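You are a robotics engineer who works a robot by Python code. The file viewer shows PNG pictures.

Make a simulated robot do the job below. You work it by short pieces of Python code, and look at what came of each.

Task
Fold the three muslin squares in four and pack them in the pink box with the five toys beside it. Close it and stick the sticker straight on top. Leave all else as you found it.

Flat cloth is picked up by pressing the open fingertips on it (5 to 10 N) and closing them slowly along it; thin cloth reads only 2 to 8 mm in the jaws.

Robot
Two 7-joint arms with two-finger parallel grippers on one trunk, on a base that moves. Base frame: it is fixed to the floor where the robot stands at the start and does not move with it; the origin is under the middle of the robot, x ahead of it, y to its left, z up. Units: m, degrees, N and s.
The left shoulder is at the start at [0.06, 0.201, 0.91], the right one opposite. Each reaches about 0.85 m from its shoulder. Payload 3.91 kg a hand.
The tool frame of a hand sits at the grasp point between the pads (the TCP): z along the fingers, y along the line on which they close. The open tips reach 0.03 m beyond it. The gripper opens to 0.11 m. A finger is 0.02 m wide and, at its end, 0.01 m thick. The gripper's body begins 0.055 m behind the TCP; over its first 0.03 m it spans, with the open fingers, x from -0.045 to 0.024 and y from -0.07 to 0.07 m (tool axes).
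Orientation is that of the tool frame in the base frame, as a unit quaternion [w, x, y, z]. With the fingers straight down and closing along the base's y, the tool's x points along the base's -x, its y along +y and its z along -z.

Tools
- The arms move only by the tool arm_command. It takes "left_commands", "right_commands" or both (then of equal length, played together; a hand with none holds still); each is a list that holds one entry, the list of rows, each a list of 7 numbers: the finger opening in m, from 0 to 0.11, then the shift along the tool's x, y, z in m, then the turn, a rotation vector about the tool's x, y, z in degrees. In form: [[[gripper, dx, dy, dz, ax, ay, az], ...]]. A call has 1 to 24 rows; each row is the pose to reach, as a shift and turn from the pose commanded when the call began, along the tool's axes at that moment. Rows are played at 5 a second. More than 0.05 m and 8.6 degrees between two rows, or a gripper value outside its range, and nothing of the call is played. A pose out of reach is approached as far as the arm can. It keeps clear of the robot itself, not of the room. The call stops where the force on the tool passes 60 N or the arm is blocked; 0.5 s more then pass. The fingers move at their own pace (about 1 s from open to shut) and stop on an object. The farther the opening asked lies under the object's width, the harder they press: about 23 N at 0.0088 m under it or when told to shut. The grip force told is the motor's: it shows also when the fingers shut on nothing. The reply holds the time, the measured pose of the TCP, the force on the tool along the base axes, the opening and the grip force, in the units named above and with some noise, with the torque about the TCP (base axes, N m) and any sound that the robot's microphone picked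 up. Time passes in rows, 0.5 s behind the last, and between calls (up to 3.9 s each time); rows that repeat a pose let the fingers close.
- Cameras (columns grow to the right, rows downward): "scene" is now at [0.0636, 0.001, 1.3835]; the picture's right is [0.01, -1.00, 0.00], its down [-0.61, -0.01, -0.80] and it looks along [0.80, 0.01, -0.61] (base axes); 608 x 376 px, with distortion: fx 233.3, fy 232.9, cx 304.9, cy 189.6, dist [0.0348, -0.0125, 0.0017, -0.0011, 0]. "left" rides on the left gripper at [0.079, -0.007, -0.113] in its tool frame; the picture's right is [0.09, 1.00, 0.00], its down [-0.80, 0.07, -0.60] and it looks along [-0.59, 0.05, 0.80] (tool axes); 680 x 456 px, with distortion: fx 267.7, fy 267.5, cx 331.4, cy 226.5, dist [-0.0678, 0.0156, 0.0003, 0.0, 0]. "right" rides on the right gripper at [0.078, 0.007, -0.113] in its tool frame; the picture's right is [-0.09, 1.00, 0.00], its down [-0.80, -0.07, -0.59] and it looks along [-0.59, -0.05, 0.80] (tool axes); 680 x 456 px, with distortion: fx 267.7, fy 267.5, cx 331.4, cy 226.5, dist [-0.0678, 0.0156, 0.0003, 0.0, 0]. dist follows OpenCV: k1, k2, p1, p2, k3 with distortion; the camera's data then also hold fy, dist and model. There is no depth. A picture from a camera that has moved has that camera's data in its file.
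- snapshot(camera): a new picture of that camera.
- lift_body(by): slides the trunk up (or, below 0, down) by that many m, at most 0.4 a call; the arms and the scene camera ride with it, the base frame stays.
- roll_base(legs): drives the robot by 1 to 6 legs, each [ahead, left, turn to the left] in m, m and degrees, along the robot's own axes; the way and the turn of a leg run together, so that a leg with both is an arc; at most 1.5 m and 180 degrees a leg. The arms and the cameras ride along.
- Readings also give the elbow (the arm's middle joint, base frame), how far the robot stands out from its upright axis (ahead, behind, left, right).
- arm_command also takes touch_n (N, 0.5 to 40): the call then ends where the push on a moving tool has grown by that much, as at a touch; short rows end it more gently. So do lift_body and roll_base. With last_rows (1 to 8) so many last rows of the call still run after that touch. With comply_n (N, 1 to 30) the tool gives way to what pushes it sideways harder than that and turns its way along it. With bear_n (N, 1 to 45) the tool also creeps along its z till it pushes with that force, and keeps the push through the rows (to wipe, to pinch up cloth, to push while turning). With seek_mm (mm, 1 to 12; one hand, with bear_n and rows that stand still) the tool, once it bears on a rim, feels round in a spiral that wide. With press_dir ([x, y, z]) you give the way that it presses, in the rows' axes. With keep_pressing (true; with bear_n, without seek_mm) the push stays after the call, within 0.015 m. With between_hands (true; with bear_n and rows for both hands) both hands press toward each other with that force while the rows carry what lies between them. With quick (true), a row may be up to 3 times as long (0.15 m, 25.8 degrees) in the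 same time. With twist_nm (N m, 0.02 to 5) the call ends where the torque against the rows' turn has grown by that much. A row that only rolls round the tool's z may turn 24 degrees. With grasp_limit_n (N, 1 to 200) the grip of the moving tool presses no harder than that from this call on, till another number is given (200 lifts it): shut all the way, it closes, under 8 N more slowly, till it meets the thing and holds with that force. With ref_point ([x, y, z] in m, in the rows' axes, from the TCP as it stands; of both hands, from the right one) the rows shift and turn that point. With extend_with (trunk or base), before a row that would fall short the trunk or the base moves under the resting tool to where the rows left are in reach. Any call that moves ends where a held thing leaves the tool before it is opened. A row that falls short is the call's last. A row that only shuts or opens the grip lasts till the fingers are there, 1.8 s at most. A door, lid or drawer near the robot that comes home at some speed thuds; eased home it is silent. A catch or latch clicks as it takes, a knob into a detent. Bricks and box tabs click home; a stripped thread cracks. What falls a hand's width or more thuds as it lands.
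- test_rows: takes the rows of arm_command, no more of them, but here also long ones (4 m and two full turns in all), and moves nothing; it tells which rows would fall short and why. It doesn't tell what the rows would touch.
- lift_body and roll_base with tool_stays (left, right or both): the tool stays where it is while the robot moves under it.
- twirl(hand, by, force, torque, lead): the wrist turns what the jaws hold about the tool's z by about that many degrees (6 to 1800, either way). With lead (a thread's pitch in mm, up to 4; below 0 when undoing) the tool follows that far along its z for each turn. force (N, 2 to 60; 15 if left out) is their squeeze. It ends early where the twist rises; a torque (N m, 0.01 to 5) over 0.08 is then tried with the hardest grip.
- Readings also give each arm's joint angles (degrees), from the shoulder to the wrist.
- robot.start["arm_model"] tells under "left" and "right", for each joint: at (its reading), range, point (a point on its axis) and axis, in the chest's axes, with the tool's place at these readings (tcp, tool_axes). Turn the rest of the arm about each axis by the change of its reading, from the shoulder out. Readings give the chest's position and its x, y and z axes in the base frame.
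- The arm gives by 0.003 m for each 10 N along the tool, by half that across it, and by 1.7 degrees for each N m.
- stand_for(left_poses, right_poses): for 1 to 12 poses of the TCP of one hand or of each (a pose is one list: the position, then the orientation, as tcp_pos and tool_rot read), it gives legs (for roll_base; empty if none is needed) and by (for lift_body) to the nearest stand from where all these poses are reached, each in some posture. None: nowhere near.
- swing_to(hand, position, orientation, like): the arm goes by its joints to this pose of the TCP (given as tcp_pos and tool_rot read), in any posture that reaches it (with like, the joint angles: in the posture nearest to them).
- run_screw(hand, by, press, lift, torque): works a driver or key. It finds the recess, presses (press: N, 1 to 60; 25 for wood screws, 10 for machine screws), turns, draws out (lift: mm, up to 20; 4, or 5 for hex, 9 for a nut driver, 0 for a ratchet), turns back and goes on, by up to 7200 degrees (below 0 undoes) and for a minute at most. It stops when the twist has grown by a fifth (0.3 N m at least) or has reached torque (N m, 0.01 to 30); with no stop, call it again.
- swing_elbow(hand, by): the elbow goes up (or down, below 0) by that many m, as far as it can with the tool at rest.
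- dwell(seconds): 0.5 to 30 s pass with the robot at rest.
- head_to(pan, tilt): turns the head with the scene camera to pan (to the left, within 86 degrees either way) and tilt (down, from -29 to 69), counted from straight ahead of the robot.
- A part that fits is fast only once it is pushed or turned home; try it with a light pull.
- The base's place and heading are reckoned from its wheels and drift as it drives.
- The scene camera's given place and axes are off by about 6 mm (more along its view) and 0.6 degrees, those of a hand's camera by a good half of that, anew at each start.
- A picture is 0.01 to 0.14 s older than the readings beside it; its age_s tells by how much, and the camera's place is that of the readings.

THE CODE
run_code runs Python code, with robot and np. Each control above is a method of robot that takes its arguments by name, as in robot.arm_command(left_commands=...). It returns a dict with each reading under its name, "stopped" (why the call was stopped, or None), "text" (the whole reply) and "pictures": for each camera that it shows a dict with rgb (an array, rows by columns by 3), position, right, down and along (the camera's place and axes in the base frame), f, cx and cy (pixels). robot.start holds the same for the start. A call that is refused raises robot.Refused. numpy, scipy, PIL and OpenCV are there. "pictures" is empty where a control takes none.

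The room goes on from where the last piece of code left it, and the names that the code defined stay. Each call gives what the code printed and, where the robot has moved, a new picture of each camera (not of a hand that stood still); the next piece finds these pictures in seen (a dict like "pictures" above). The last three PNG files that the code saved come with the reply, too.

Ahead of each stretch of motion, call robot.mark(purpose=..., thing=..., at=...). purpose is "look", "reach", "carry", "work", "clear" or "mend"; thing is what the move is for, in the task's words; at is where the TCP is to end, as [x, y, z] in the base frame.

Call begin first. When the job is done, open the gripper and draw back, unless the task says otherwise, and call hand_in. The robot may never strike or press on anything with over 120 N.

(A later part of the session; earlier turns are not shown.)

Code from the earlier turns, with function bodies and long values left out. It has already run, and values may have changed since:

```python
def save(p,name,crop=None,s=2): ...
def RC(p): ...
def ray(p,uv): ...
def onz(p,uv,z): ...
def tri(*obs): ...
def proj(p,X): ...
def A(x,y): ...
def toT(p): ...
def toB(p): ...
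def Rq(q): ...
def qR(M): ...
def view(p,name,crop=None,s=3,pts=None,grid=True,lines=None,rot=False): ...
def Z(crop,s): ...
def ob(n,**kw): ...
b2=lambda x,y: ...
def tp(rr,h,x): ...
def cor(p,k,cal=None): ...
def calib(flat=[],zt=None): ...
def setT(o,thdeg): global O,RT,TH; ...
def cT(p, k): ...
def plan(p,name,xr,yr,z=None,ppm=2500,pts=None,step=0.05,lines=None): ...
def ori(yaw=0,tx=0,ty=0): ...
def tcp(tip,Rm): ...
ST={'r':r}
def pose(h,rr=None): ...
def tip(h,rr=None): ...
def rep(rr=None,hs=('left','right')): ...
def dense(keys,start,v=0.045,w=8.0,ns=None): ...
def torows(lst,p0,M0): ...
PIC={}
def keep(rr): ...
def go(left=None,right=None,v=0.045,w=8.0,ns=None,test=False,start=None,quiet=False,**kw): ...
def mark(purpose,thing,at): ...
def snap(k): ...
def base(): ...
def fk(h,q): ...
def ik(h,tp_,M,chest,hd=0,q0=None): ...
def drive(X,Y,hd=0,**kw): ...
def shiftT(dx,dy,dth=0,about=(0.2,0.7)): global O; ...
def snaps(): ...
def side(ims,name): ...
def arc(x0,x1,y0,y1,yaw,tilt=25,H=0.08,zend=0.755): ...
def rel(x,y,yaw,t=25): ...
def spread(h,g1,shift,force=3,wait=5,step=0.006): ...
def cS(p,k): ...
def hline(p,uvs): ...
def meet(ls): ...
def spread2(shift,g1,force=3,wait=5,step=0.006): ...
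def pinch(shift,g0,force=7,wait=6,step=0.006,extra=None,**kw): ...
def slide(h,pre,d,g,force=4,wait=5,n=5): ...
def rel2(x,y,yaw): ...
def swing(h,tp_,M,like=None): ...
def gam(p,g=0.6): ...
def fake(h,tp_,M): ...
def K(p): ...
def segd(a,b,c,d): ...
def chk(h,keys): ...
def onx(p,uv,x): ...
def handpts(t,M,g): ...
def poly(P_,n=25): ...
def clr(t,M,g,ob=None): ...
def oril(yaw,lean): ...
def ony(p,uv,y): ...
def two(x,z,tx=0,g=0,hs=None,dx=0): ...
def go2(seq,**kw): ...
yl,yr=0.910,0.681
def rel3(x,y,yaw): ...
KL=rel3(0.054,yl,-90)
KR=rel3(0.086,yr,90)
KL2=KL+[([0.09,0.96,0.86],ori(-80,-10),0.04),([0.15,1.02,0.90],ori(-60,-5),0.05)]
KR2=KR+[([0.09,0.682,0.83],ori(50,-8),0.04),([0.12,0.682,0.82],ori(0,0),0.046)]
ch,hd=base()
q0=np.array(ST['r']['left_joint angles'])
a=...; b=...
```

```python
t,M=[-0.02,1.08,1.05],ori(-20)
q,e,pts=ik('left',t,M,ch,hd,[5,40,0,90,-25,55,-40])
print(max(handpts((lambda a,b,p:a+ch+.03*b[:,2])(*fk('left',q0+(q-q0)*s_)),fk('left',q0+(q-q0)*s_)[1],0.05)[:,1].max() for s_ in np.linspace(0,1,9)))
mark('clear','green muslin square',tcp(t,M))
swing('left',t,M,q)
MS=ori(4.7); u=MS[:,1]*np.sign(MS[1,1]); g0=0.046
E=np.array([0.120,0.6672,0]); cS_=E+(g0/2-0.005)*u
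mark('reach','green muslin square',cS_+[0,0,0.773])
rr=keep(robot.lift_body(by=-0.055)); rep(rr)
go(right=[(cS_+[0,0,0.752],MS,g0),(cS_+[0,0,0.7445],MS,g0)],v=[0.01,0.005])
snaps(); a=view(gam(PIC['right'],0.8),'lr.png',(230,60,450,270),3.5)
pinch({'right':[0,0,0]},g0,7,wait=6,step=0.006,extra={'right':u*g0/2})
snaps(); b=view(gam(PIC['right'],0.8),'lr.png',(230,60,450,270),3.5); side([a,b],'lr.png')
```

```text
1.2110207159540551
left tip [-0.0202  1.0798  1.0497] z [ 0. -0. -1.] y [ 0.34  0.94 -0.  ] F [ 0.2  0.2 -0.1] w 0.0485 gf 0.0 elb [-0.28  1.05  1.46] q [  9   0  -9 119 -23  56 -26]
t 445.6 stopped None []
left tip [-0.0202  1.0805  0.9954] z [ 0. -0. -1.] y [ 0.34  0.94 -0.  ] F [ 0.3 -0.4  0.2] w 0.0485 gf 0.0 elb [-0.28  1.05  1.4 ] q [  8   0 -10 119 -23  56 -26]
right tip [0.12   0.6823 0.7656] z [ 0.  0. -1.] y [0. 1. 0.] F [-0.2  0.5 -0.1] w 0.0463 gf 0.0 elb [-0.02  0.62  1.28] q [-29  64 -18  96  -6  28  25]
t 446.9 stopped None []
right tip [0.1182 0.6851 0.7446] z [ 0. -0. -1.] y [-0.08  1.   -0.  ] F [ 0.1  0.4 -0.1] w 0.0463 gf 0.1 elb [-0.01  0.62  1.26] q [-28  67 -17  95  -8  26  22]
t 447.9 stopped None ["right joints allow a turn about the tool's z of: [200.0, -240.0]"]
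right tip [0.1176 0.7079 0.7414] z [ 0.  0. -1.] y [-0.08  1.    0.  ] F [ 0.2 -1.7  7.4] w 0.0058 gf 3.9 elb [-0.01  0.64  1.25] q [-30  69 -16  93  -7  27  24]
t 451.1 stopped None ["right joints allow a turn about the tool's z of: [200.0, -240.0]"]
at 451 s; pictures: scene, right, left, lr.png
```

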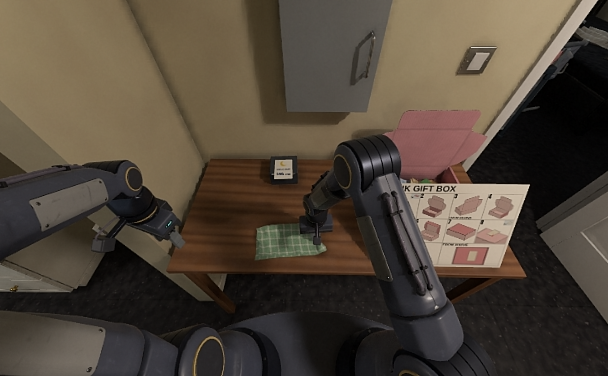

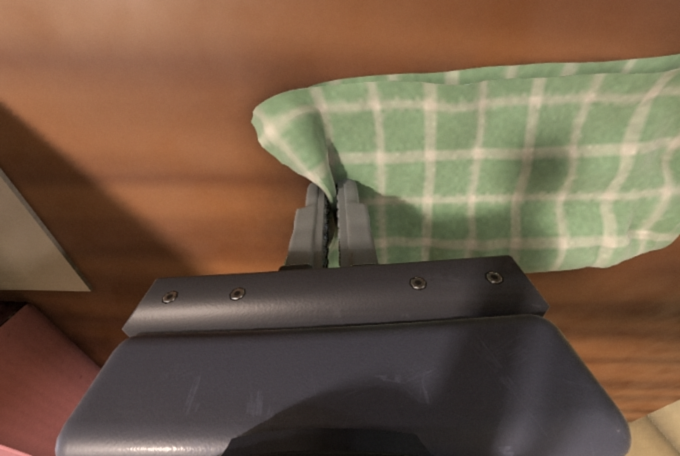

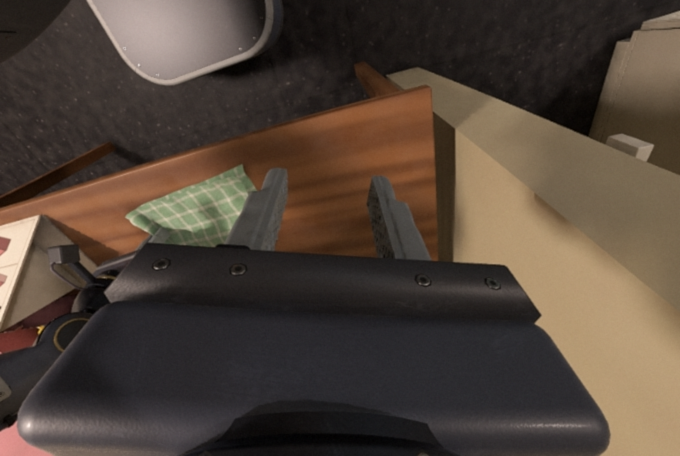

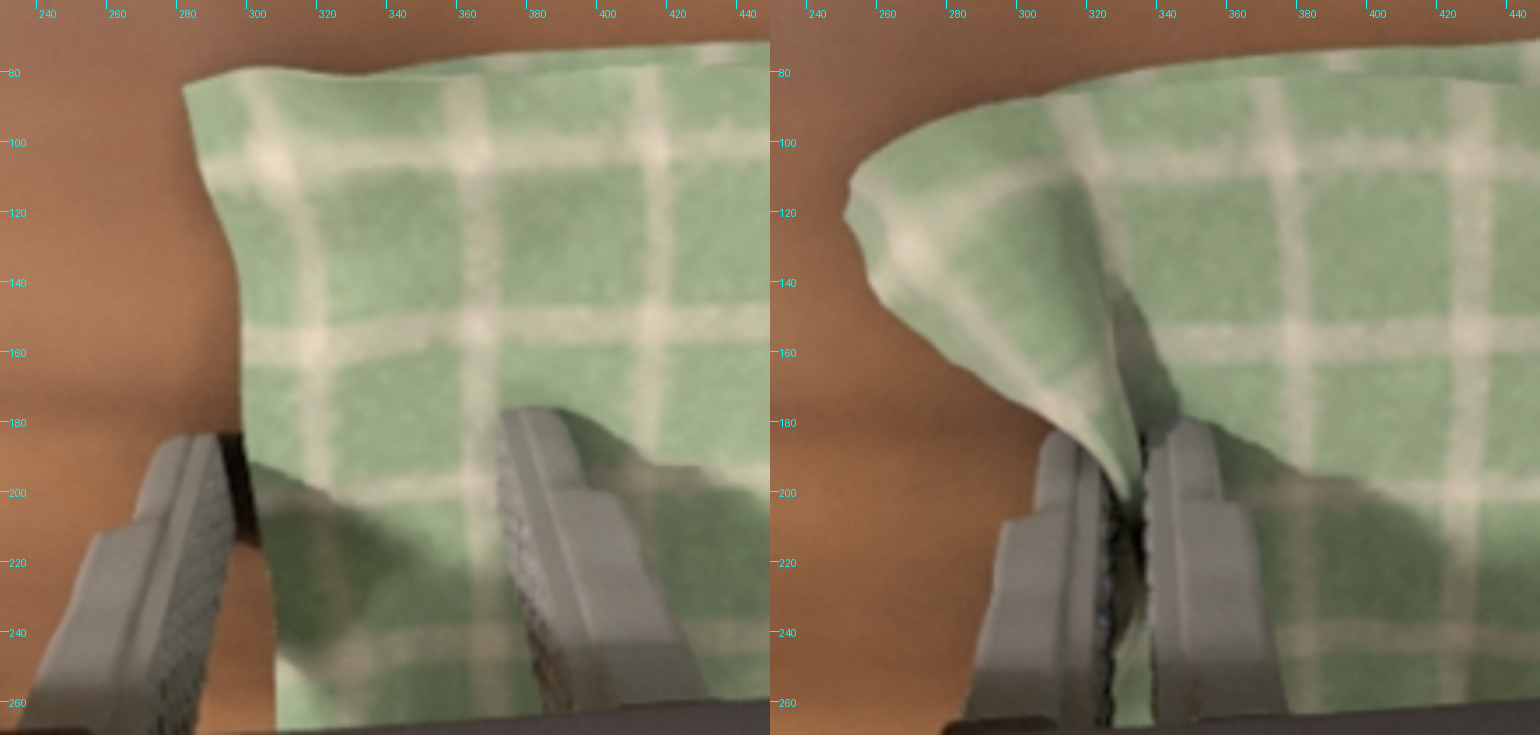

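```python
def P2(y,z,ty,g=0): return ([0.1176-0.082*(y-0.708),y,z],ori(4.7,0,ty),g)
KR=[P2(0.724,0.785,0),P2(0.765,0.815,-6),P2(0.81,0.818,-13),P2(0.858,0.797,-20),P2(0.884,0.763,-24)]
chk('right',KR[-2:])
mark('work','green muslin square',tcp(*KR[-1][:2]))
go(right=KR,v=[0.016,0.018,0.018,0.018,0.014])
snaps(); view(gam(PIC['right'],0.8),'lr.png',(150,40,480,270),4)
a=plan(gam(PIC['left'],0.7),None,(0.0,0.22),(0.74,0.98),z=0.746,ppm=3200,step=0.02); b=plan(gam(PIC['right'],0.7),None,(0.0,0.22),(0.74,0.98),z=0.746,ppm=3200,step=0.02); side([a,b],'p.png')
```

```text
[0.105 0.858 0.797] [-43.  83.  -1.  60. -29.  70.  56.] err 0.0 elb [-0.04  0.73  1.21] card-forearm 0.361
[0.103 0.884 0.763] [-45.  93.  -0.  46. -30.  77.  57.] err 0.0 elb [-0.04  0.76  1.15] card-forearm 0.363
right tip [0.102  0.8842 0.7596] z [-0.01 -0.4  -0.92] y [-0.09  0.91 -0.4 ] F [-0.1  0.3  0.1] w 0.0024 gf 23.1 elb [-0.08  0.8   1.15] q [-53  95 -21  46  -7  74  48]
t 455.0 stopped None ["right joints allow a turn about the tool's z of: [140.0, -230.0]"]
at 455 s; pictures: scene, right, lr.png, p.png
```

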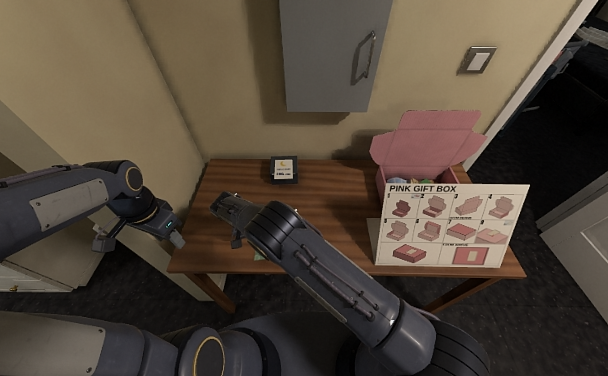

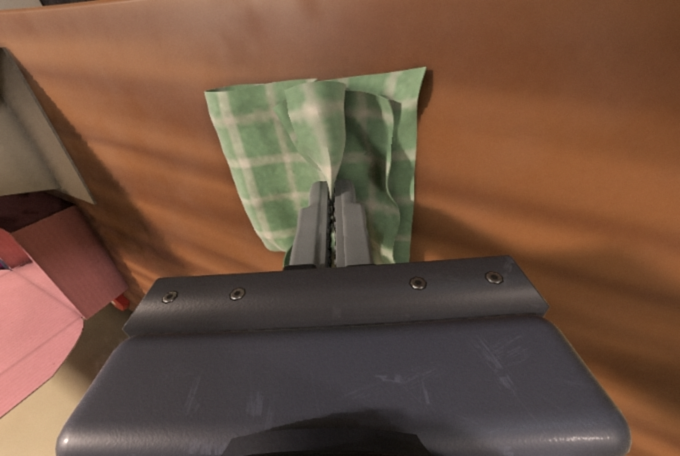

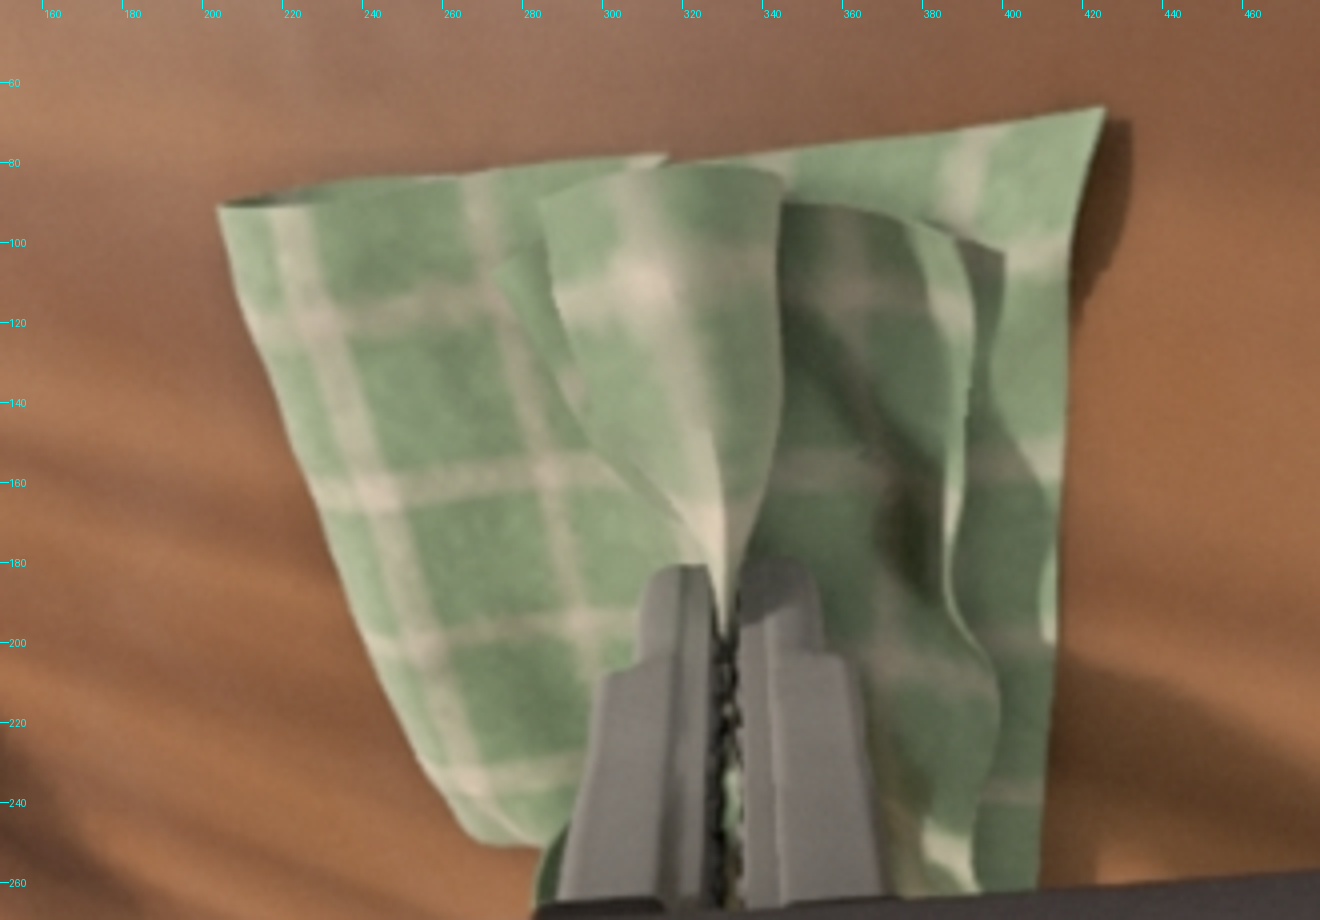

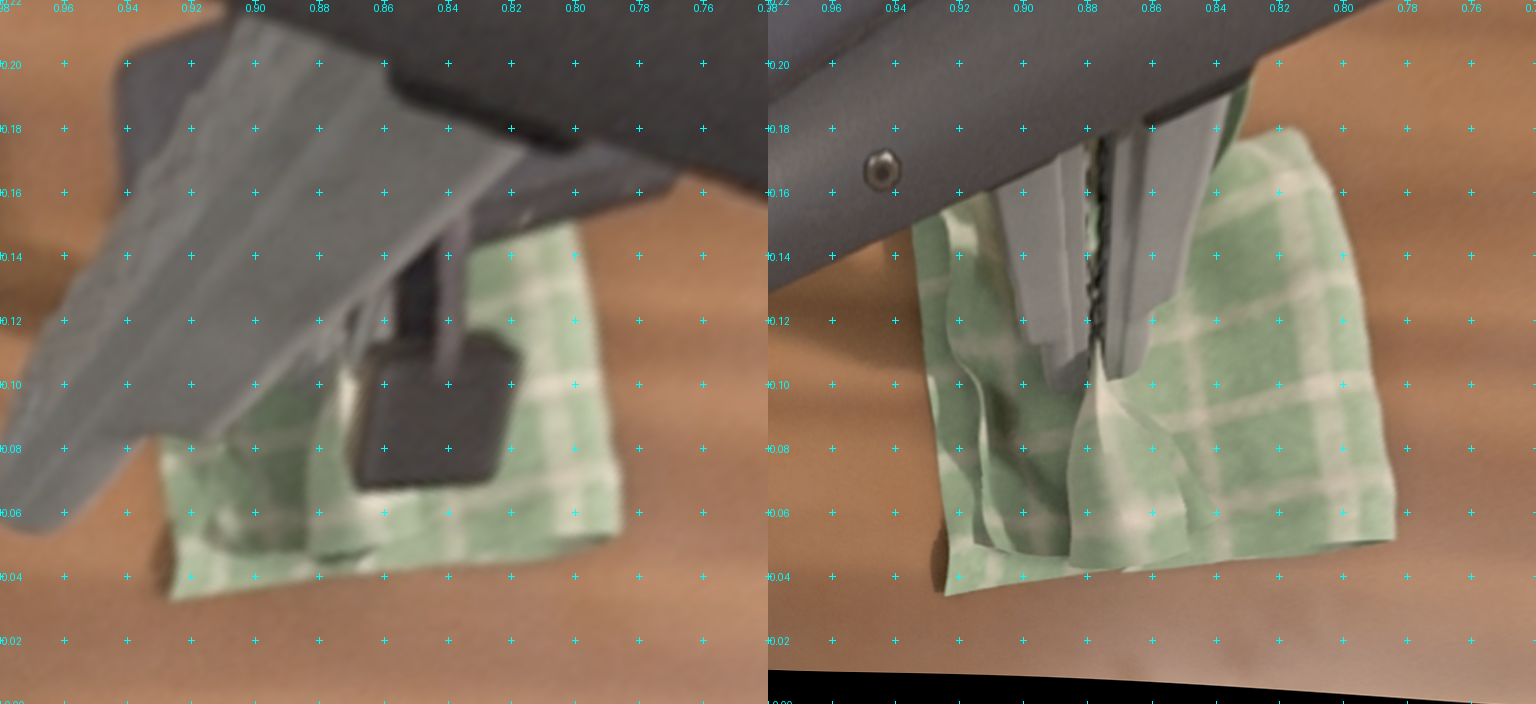

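```python
KR=[P2(0.892,0.759,-24),P2(0.905,0.759,-15,0.027),P2(0.907,0.757,-10,0.028),P2(0.952,0.753,4,0.028),P2(0.955,0.79,2,0.035),([0.17,0.89,0.82],ori(4.7),0.055),([0.205,0.865,0.80],ori(4.7),0.06)]
mark('clear','green muslin square',[0.205,0.865,0.83])
go(right=KR,v=[0.01,0.01,0.01,0.011,0.02,0.035,0.025],ns=[1,3,2,4,2,3,2])
snaps(); view(gam(PIC['right'],0.8),'lr.png',(180,0,500,230),4)
a=plan(gam(PIC['left'],0.7),None,(0.0,0.22),(0.74,0.98),z=0.748,ppm=3200,step=0.02); b=plan(gam(PIC['right'],0.7),None,(0.0,0.22),(0.74,0.98),z=0.748,ppm=3200,step=0.02); side([a,b],'p.png')
```

```text
right tip [0.2049 0.8649 0.8002] z [ 0.   -0.01 -1.  ] y [-0.08  1.   -0.01] F [-0.   0.2  0.2] w 0.06 gf 0.0 elb [-0.02  0.71  1.2 ] q [-37  83 -14  50  -4  60  32]
t 458.9 stopped None ["right joints allow a turn about the tool's z of: [160.0, -220.0]"]
at 459 s; pictures: scene, right, lr.png, p.png
```

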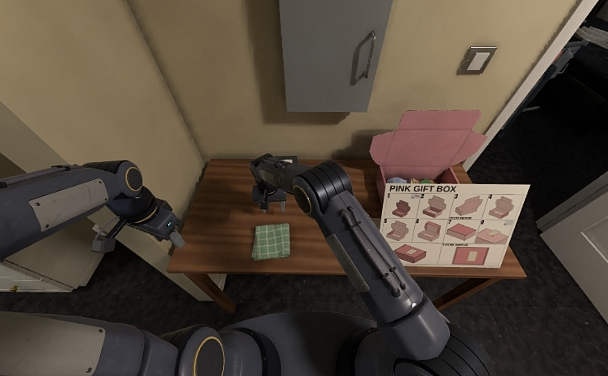

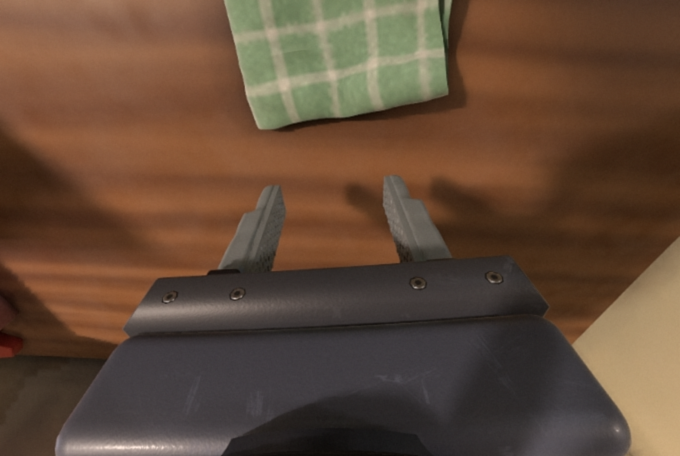

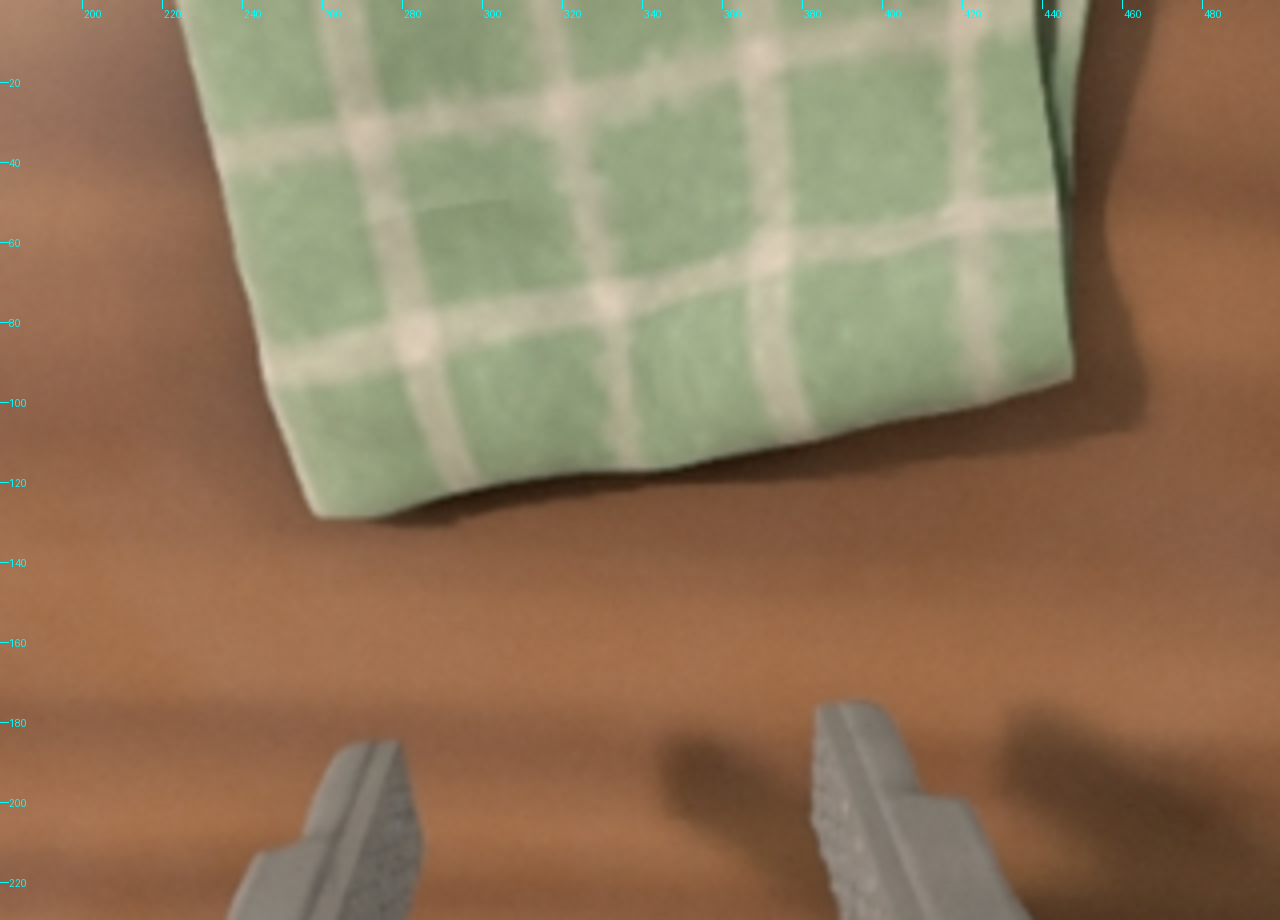

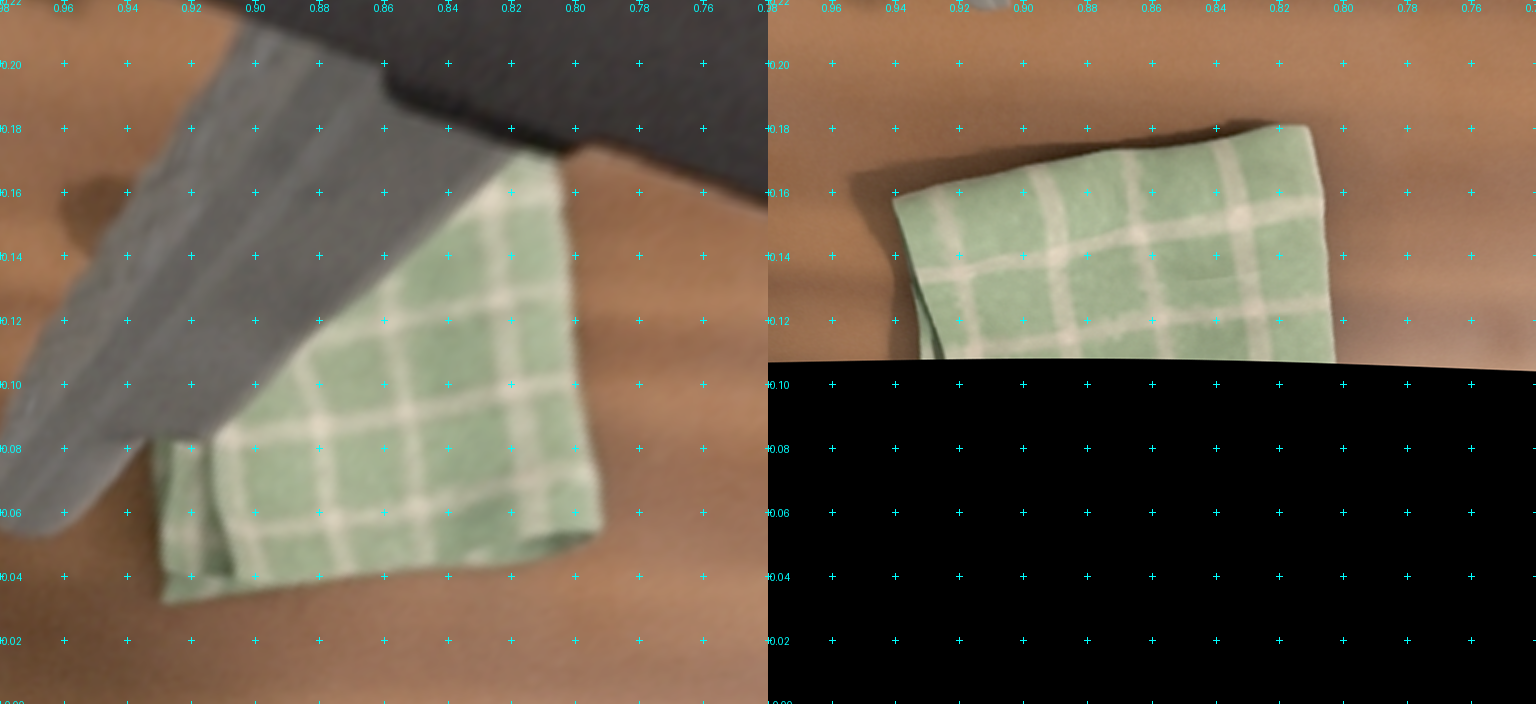

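```python
KR=[([0.198,0.865,0.76],ori(7),0.06),([0.193,0.865,0.7432],ori(7),0.06),([0.18,0.865,0.7432],ori(7),0.06),([0.098,0.862,0.7432],ori(1),0.06),([0.104,0.862,0.765],ori(1),0.06),([0.10,0.84,0.86],ori(15),0.08)]
mark('work','folded green muslin square',[0.098,0.862,0.773])
go(right=KR,v=[0.02,0.01,0.008,0.009,0.015,0.035])
snaps()
a=plan(gam(PIC['scene'],0.7),None,(-0.08,0.14),(0.74,0.98),z=0.748,ppm=3200,step=0.02); b=plan(gam(PIC['left'],0.7),None,(-0.08,0.14),(0.74,0.98),z=0.748,ppm=3200,step=0.02); side([a,b],'p.png')
view(gam(PIC['left'],0.7),'l.png',(90,90,300,250),5)
```

```text
right tip [0.0998 0.8403 0.8605] z [ 0.  0. -1.] y [-0.26  0.97  0.  ] F [-0.1  0.2 -0.3] w 0.0797 gf 0.2 elb [-0.07  0.68  1.3 ] q [-45  62 -12  83  -7  48  28]
t 463.7 stopped None ["right joints allow a turn about the tool's z of: [180.0, -230.0]"]
at 464 s; pictures: scene, right, p.png, l.png
```

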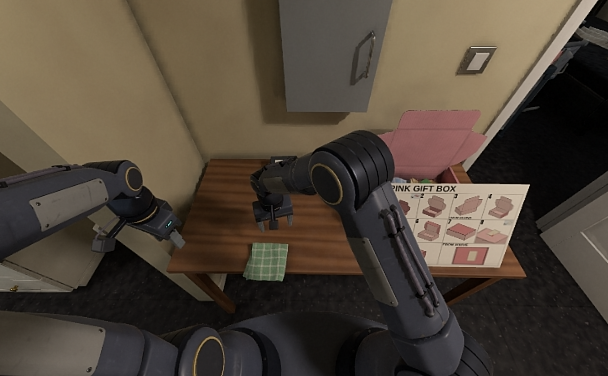

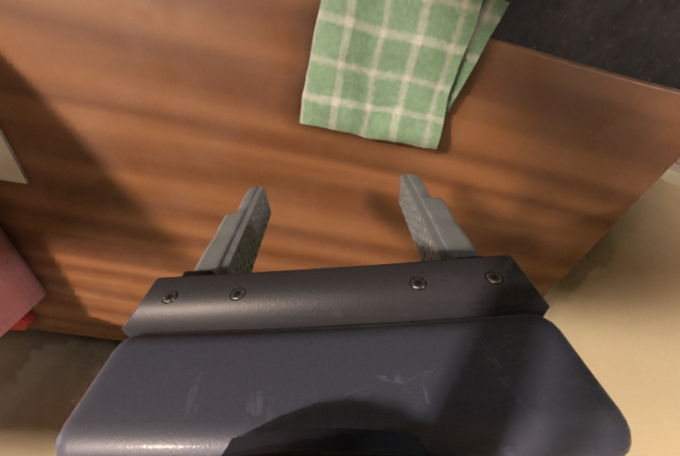

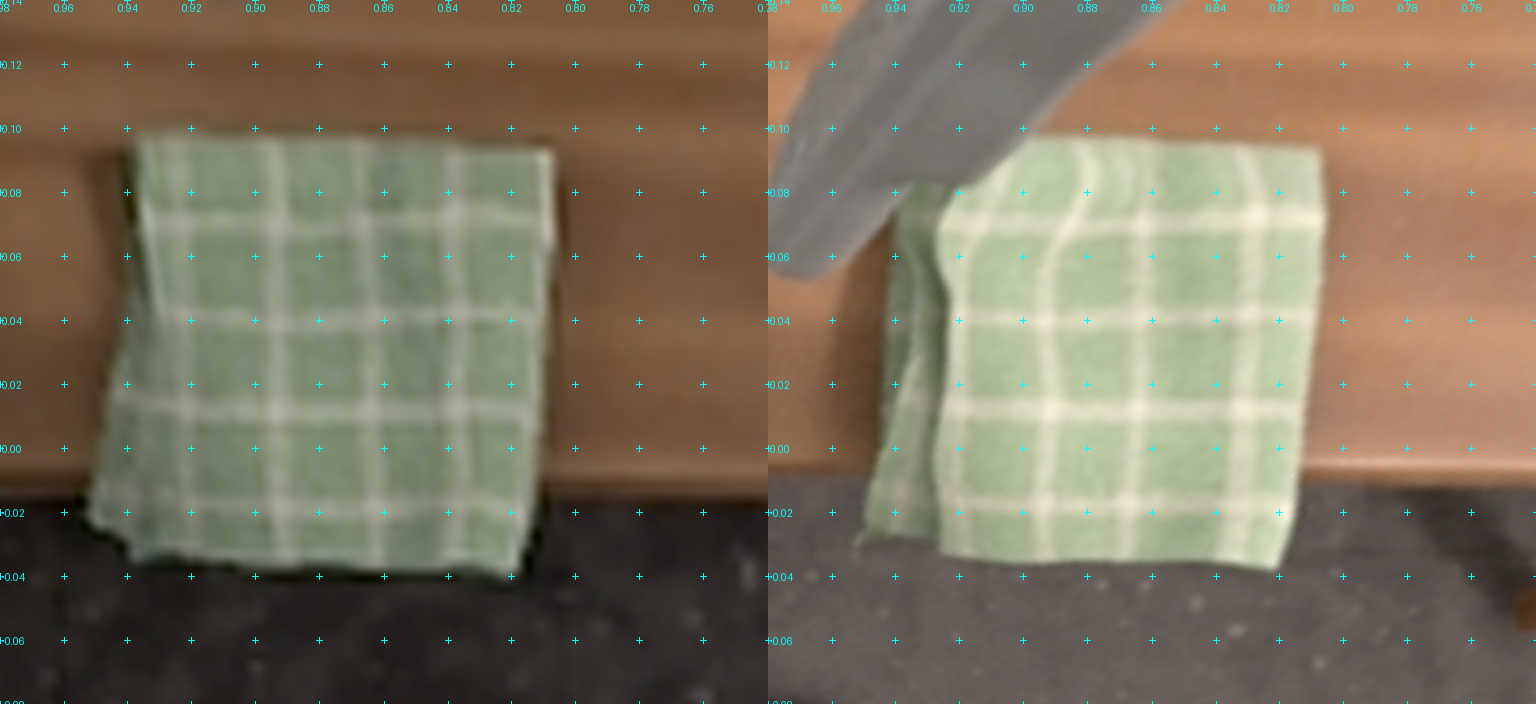

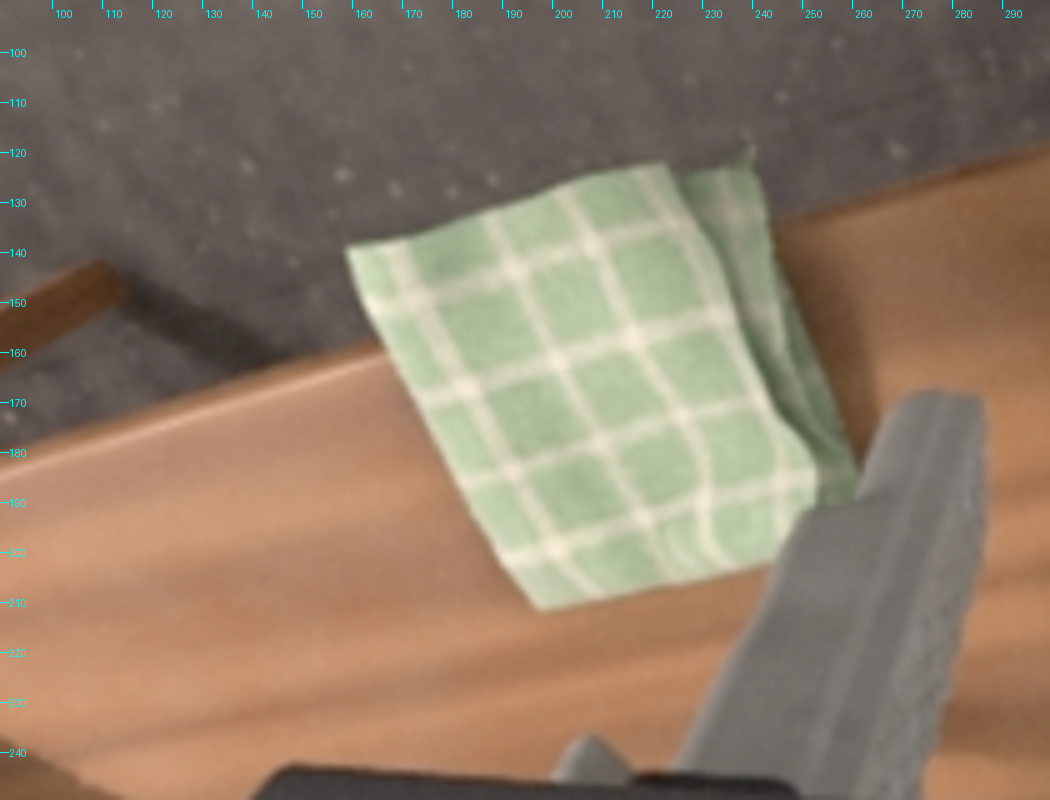

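```python
MG=ori(90,70); gG=np.array([-0.008,0.872,0.7465]); pre=gG-0.075*MG[:,2]
chn=np.array([-0.63,0.90,base()[0][2]]); q0=np.array(ST['r']['right_joint angles'])
q,e,pts=ik('right',pre,MG,chn,0,[-12,74,-2,115,18,-74,-106]); print(q.round(),e)
print(ik('right',gG,MG,chn,0,q)[0].round(), ik('right',[-0.0,0.872,0.87],MG,chn,0,q)[0].round())
for s_ in np.linspace(0,1,7):
    a,b,p=fk('right',q0+(q-q0)*s_); print('  ',(a+chn+.03*b[:,2]).round(3),b[:,2].round(2),(p[3]+chn).round(2))
mark('reach','folded green muslin square',tcp(pre,MG))
drive(-0.63,0.90)
ch,hd=base(); q,e,pts=ik('right',pre,MG,ch,hd,q)
swing('right',pre,MG,q)
snaps(); p=PIC['right']
L_=[proj(p,np.array([[0,y,0.7413] for y in np.linspace(0.72,1.02,12)]))]+[proj(p,np.array([gG-MG[:,2]*d+sg*MG[:,1]*0.04 for d in (0.075,0.04,0)]+[gG])) for sg in (-1,1)]
view(gam(p,0.7),'r.png',(220,20,460,280),4,lines=L_)
plan(PIC['scene'],'p.png',(-0.1,0.6),(-0.05,1.26),ppm=1100,lines=[[(0,0),(0,1.211),(0.55,1.211),(0.55,0),(0,0)],[(0.020,0.503),(0.019,0.081)]])
```

```text
[ -19.   85.   -2.  105.   24.  -79. -106.] 9.906012290696193e-05
[ -14.   89.   -2.   89.   21.  -68. -110.] [ -20.   69.   -1.  101.   28.  -62. -115.]
   [-0.19   1.004  0.862] [ 0.01  0.   -1.  ] [-0.36  0.84  1.31]
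   [-0.165  1.032  0.816] [ 0.12  0.22 -0.97] [-0.34  0.84  1.28]
   [-0.136  1.042  0.786] [ 0.29  0.36 -0.89] [-0.32  0.84  1.26]
   [-0.106  1.029  0.768] [ 0.48  0.4  -0.78] [-0.3   0.83  1.23]
   [-0.082  0.993  0.76 ] [ 0.68  0.35 -0.65] [-0.28  0.82  1.21]
   [-0.071  0.938  0.761] [ 0.84  0.2  -0.5 ] [-0.26  0.8   1.18]
   [-0.078  0.872  0.772] [ 0.94 -0.   -0.34] [-0.25  0.79  1.15]
left tip [-0.3028  1.241   0.9949] z [ 0. -0. -1.] y [ 0.35  0.94 -0.  ] F [0.2 0.2 0.2] w 0.0485 gf 0.0 elb [-0.56  1.21  1.4 ] q [  8   0 -10 119 -23  56 -26]
right tip [-0.184   0.9998  0.8602] z [ 0.  0. -1.] y [-0.25  0.97  0.  ] F [-0.1  0.4 -0.2] w 0.0797 gf 0.0 elb [-0.36  0.84  1.3 ] q [-45  62 -12  83  -7  48  28]
t 466.2 stopped None []
(array([-0.6254,  0.8982,  1.0856]), np.float64(-0.11769513776637552))
right tip [-0.0788  0.8719  0.7721] z [ 0.94 -0.   -0.35] y [-0.35 -0.   -0.94] F [-1.1 -0.2 -0.3] w 0.0797 gf 0.1 elb [-0.25  0.8   1.15] q [ -22   85   -3  105   26  -79 -103]
t 469.7 stopped None []
at 470 s; pictures: scene, right, left, r.png, p.png
```

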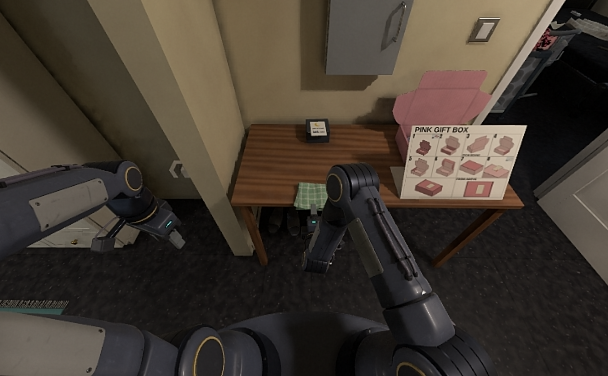

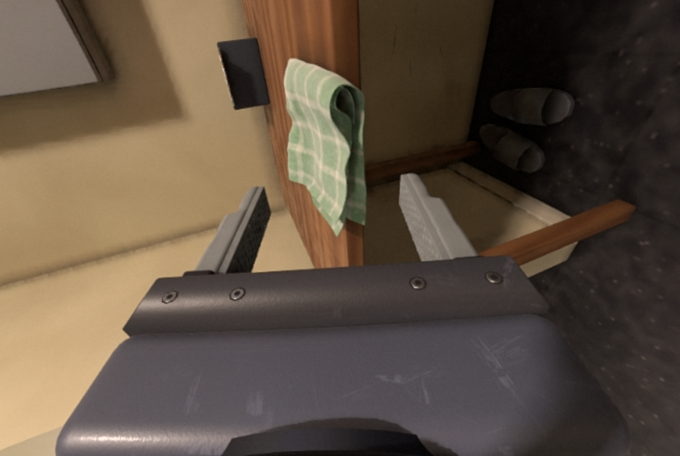

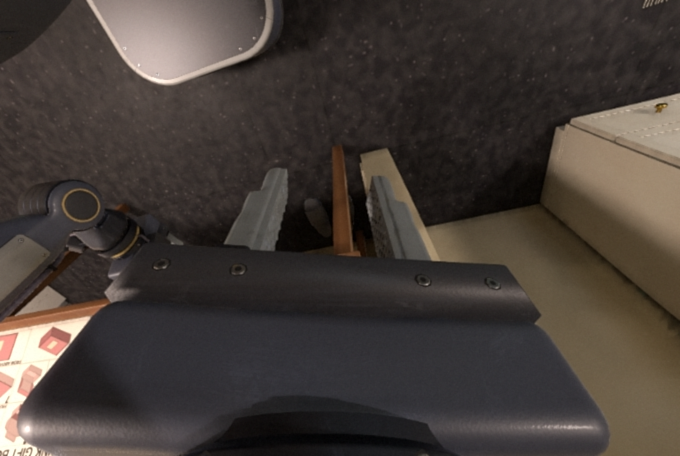

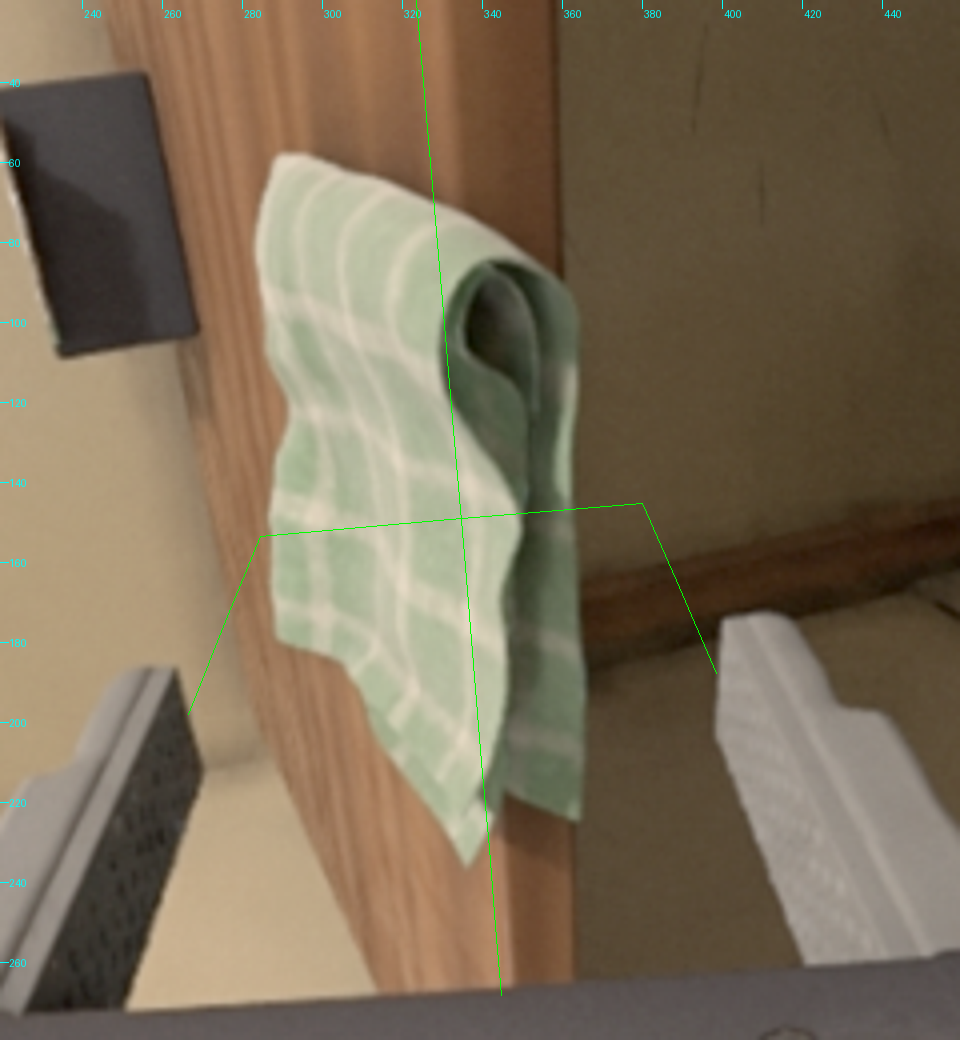

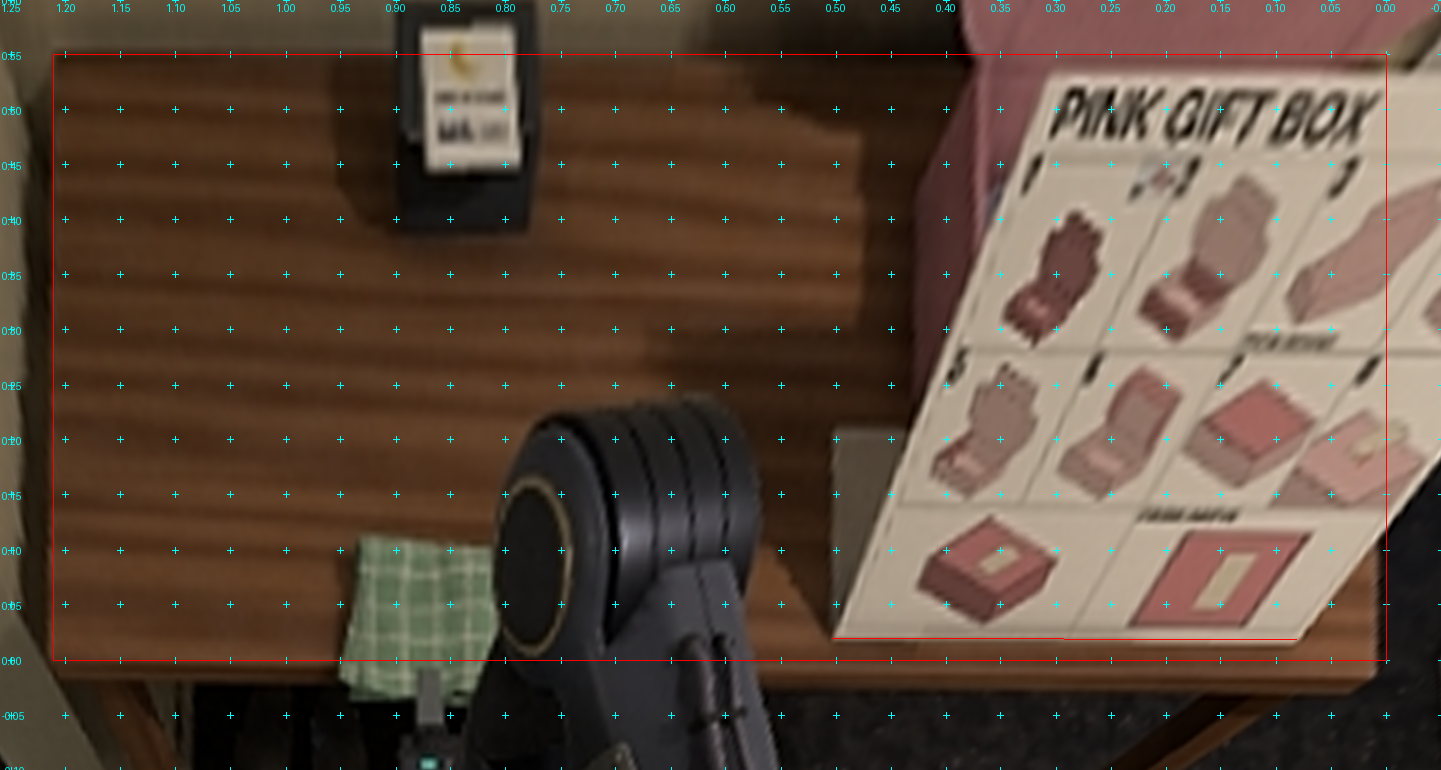

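```python
def lowtip(g,x=-0.0075): 
    return np.array([x+g/2*np.sin(np.radians(20)),0.872,0.7465])
KR=[(gG-0.035*MG[:,2]+[0,0,-0.004],MG,0.085),(lowtip(0.08),MG,0.08),(lowtip(0.07),MG,0.06),(lowtip(0.03),MG,0.02),(lowtip(0.005),MG,0),(lowtip(0),MG,0)]
go(right=KR,v=0.016,ns=[3,3,2,3,2,2])
snaps(); view(gam(PIC['right'],0.6),'r.png',(240,20,420,270),4.5)
```

```text
right tip [-0.007   0.8727  0.747 ] z [ 0.94  0.   -0.34] y [-0.34  0.   -0.94] F [-0.7  0.2  0.1] w 0.0036 gf 7.2 elb [-0.25  0.79  1.13] q [ -18   89   -6   90   23  -68 -106]
t 473.4 stopped None ["right joints allow a turn about the tool's z of: [350.0, -130.0]"]
at 473 s; pictures: scene, right, r.png
```

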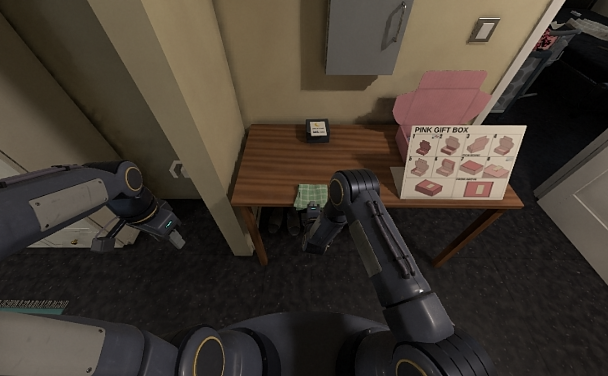

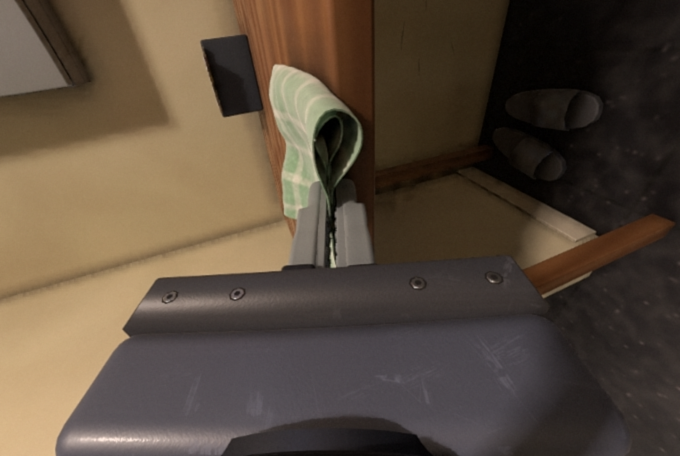

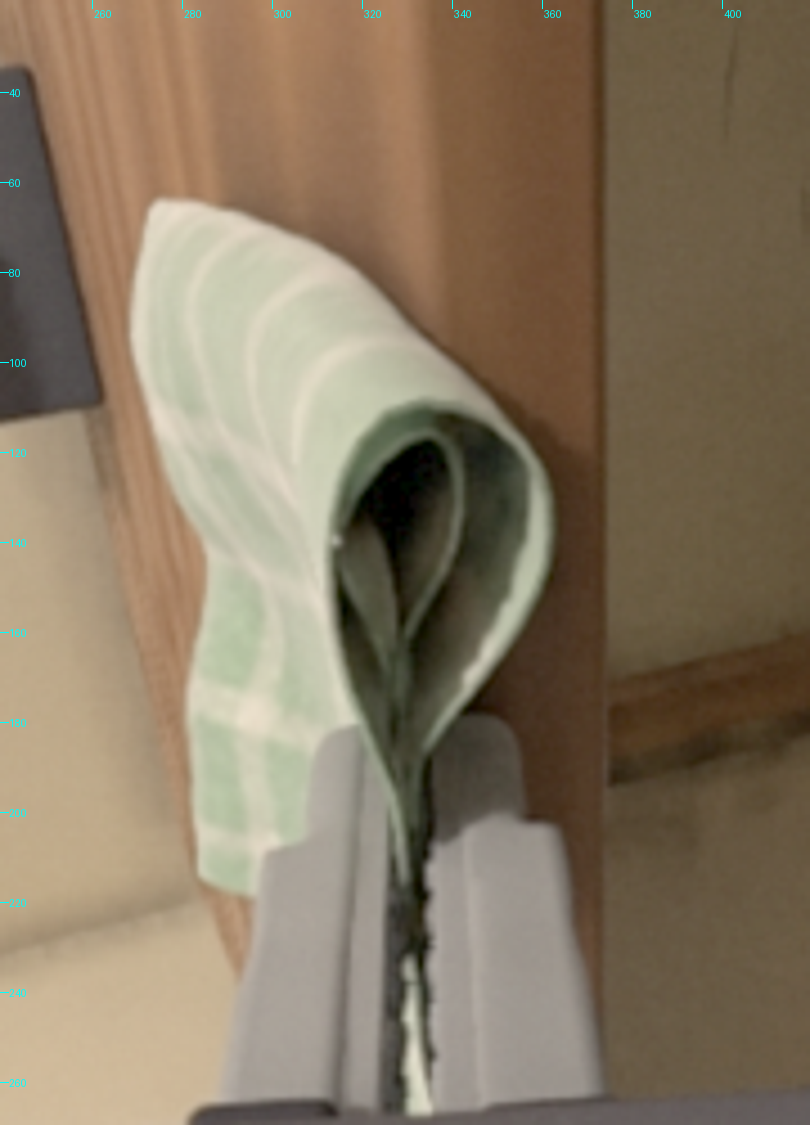

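```python
mark('carry','folded green muslin square',[0.325,0.22,1.175])
go(right=[([0.0,0.872,0.79],MG,0),([0.025,0.872,0.84],ori(90,66),0),([0.03,0.872,0.885],ori(90,62),0)],v=0.028)
ch,hd=base(); t=np.array([ch[0]+0.55,ch[1]-0.06,1.09]); q0=np.array(ST['r']['right_joint angles'])
q,e,pts=ik('right',t,ori(0),ch,hd,[-23,44,1,60,-19,85,26]); print(q.round(),e)
path=[(lambda a,b,p:(a+ch+.03*b[:,2]).round(3).tolist())(*fk('right',q0+(q-q0)*s_)) for s_ in np.linspace(0,1,7)]; print(path)
if min(p_[2] for p_ in path)>0.855:
    swing('right',t,ori(0),q)
    rr=keep(robot.lift_body(by=0.055))
    drive(-0.23,0.305)
snaps(); view(gam(PIC['right'],0.8),'r.png',(210,0,560,280),4.2)
view(gam(PIC['scene'],0.8),'s.png',(220,130,410,320),6)
```

```text
right tip [0.0307 0.871  0.8846] z [ 0.88  0.   -0.47] y [-0.47 -0.   -0.88] F [-1.   0.2 -0.4] w 0.0036 gf 7.4 elb [-0.29  0.76  1.27] q [ -24   64   -6   96   37  -44 -121]
t 476.0 stopped None ["right joints allow a turn about the tool's z of: [360.0, -200.0]"]
[-23.  44.   1.  59. -19.  86.  27.] 1.3936708648542851e-06
[[0.03, 0.874, 0.887], [0.038, 0.942, 0.909], [0.026, 0.984, 0.937], [0.004, 0.992, 0.966], [-0.021, 0.965, 0.997], [-0.046, 0.91, 1.037], [-0.075, 0.839, 1.09]]
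right tip [-0.0747  0.837   1.0903] z [ 0.   -0.01 -1.  ] y [ 0.    1.   -0.01] F [-0.2  0.1 -0.5] w 0.0036 gf 7.0 elb [-0.35  0.7   1.35] q [-24  43   1  60 -19  86  27]
t 481.5 stopped None []
left tip [0.0889 0.6382 1.0501] z [ 0. -0. -1.] y [ 0.35  0.94 -0.  ] F [ 0.1 -0.2  0.3] w 0.0485 gf 0.1 elb [-0.17  0.61  1.46] q [  8   0 -10 119 -23  56 -26]
right tip [0.3176 0.2355 1.1454] z [ 0.  0. -1.] y [-0.  1.  0.] F [-0.3  0.3 -0.1] w 0.0036 gf 7.5 elb [0.04 0.09 1.4 ] q [-24  43   0  60 -18  86  26]
t 487.5 stopped None []
(array([-0.2327,  0.2952,  1.1403]), np.float64(-0.517695137766367))
at 489 s; pictures: scene, right, left, r.png, s.png
```

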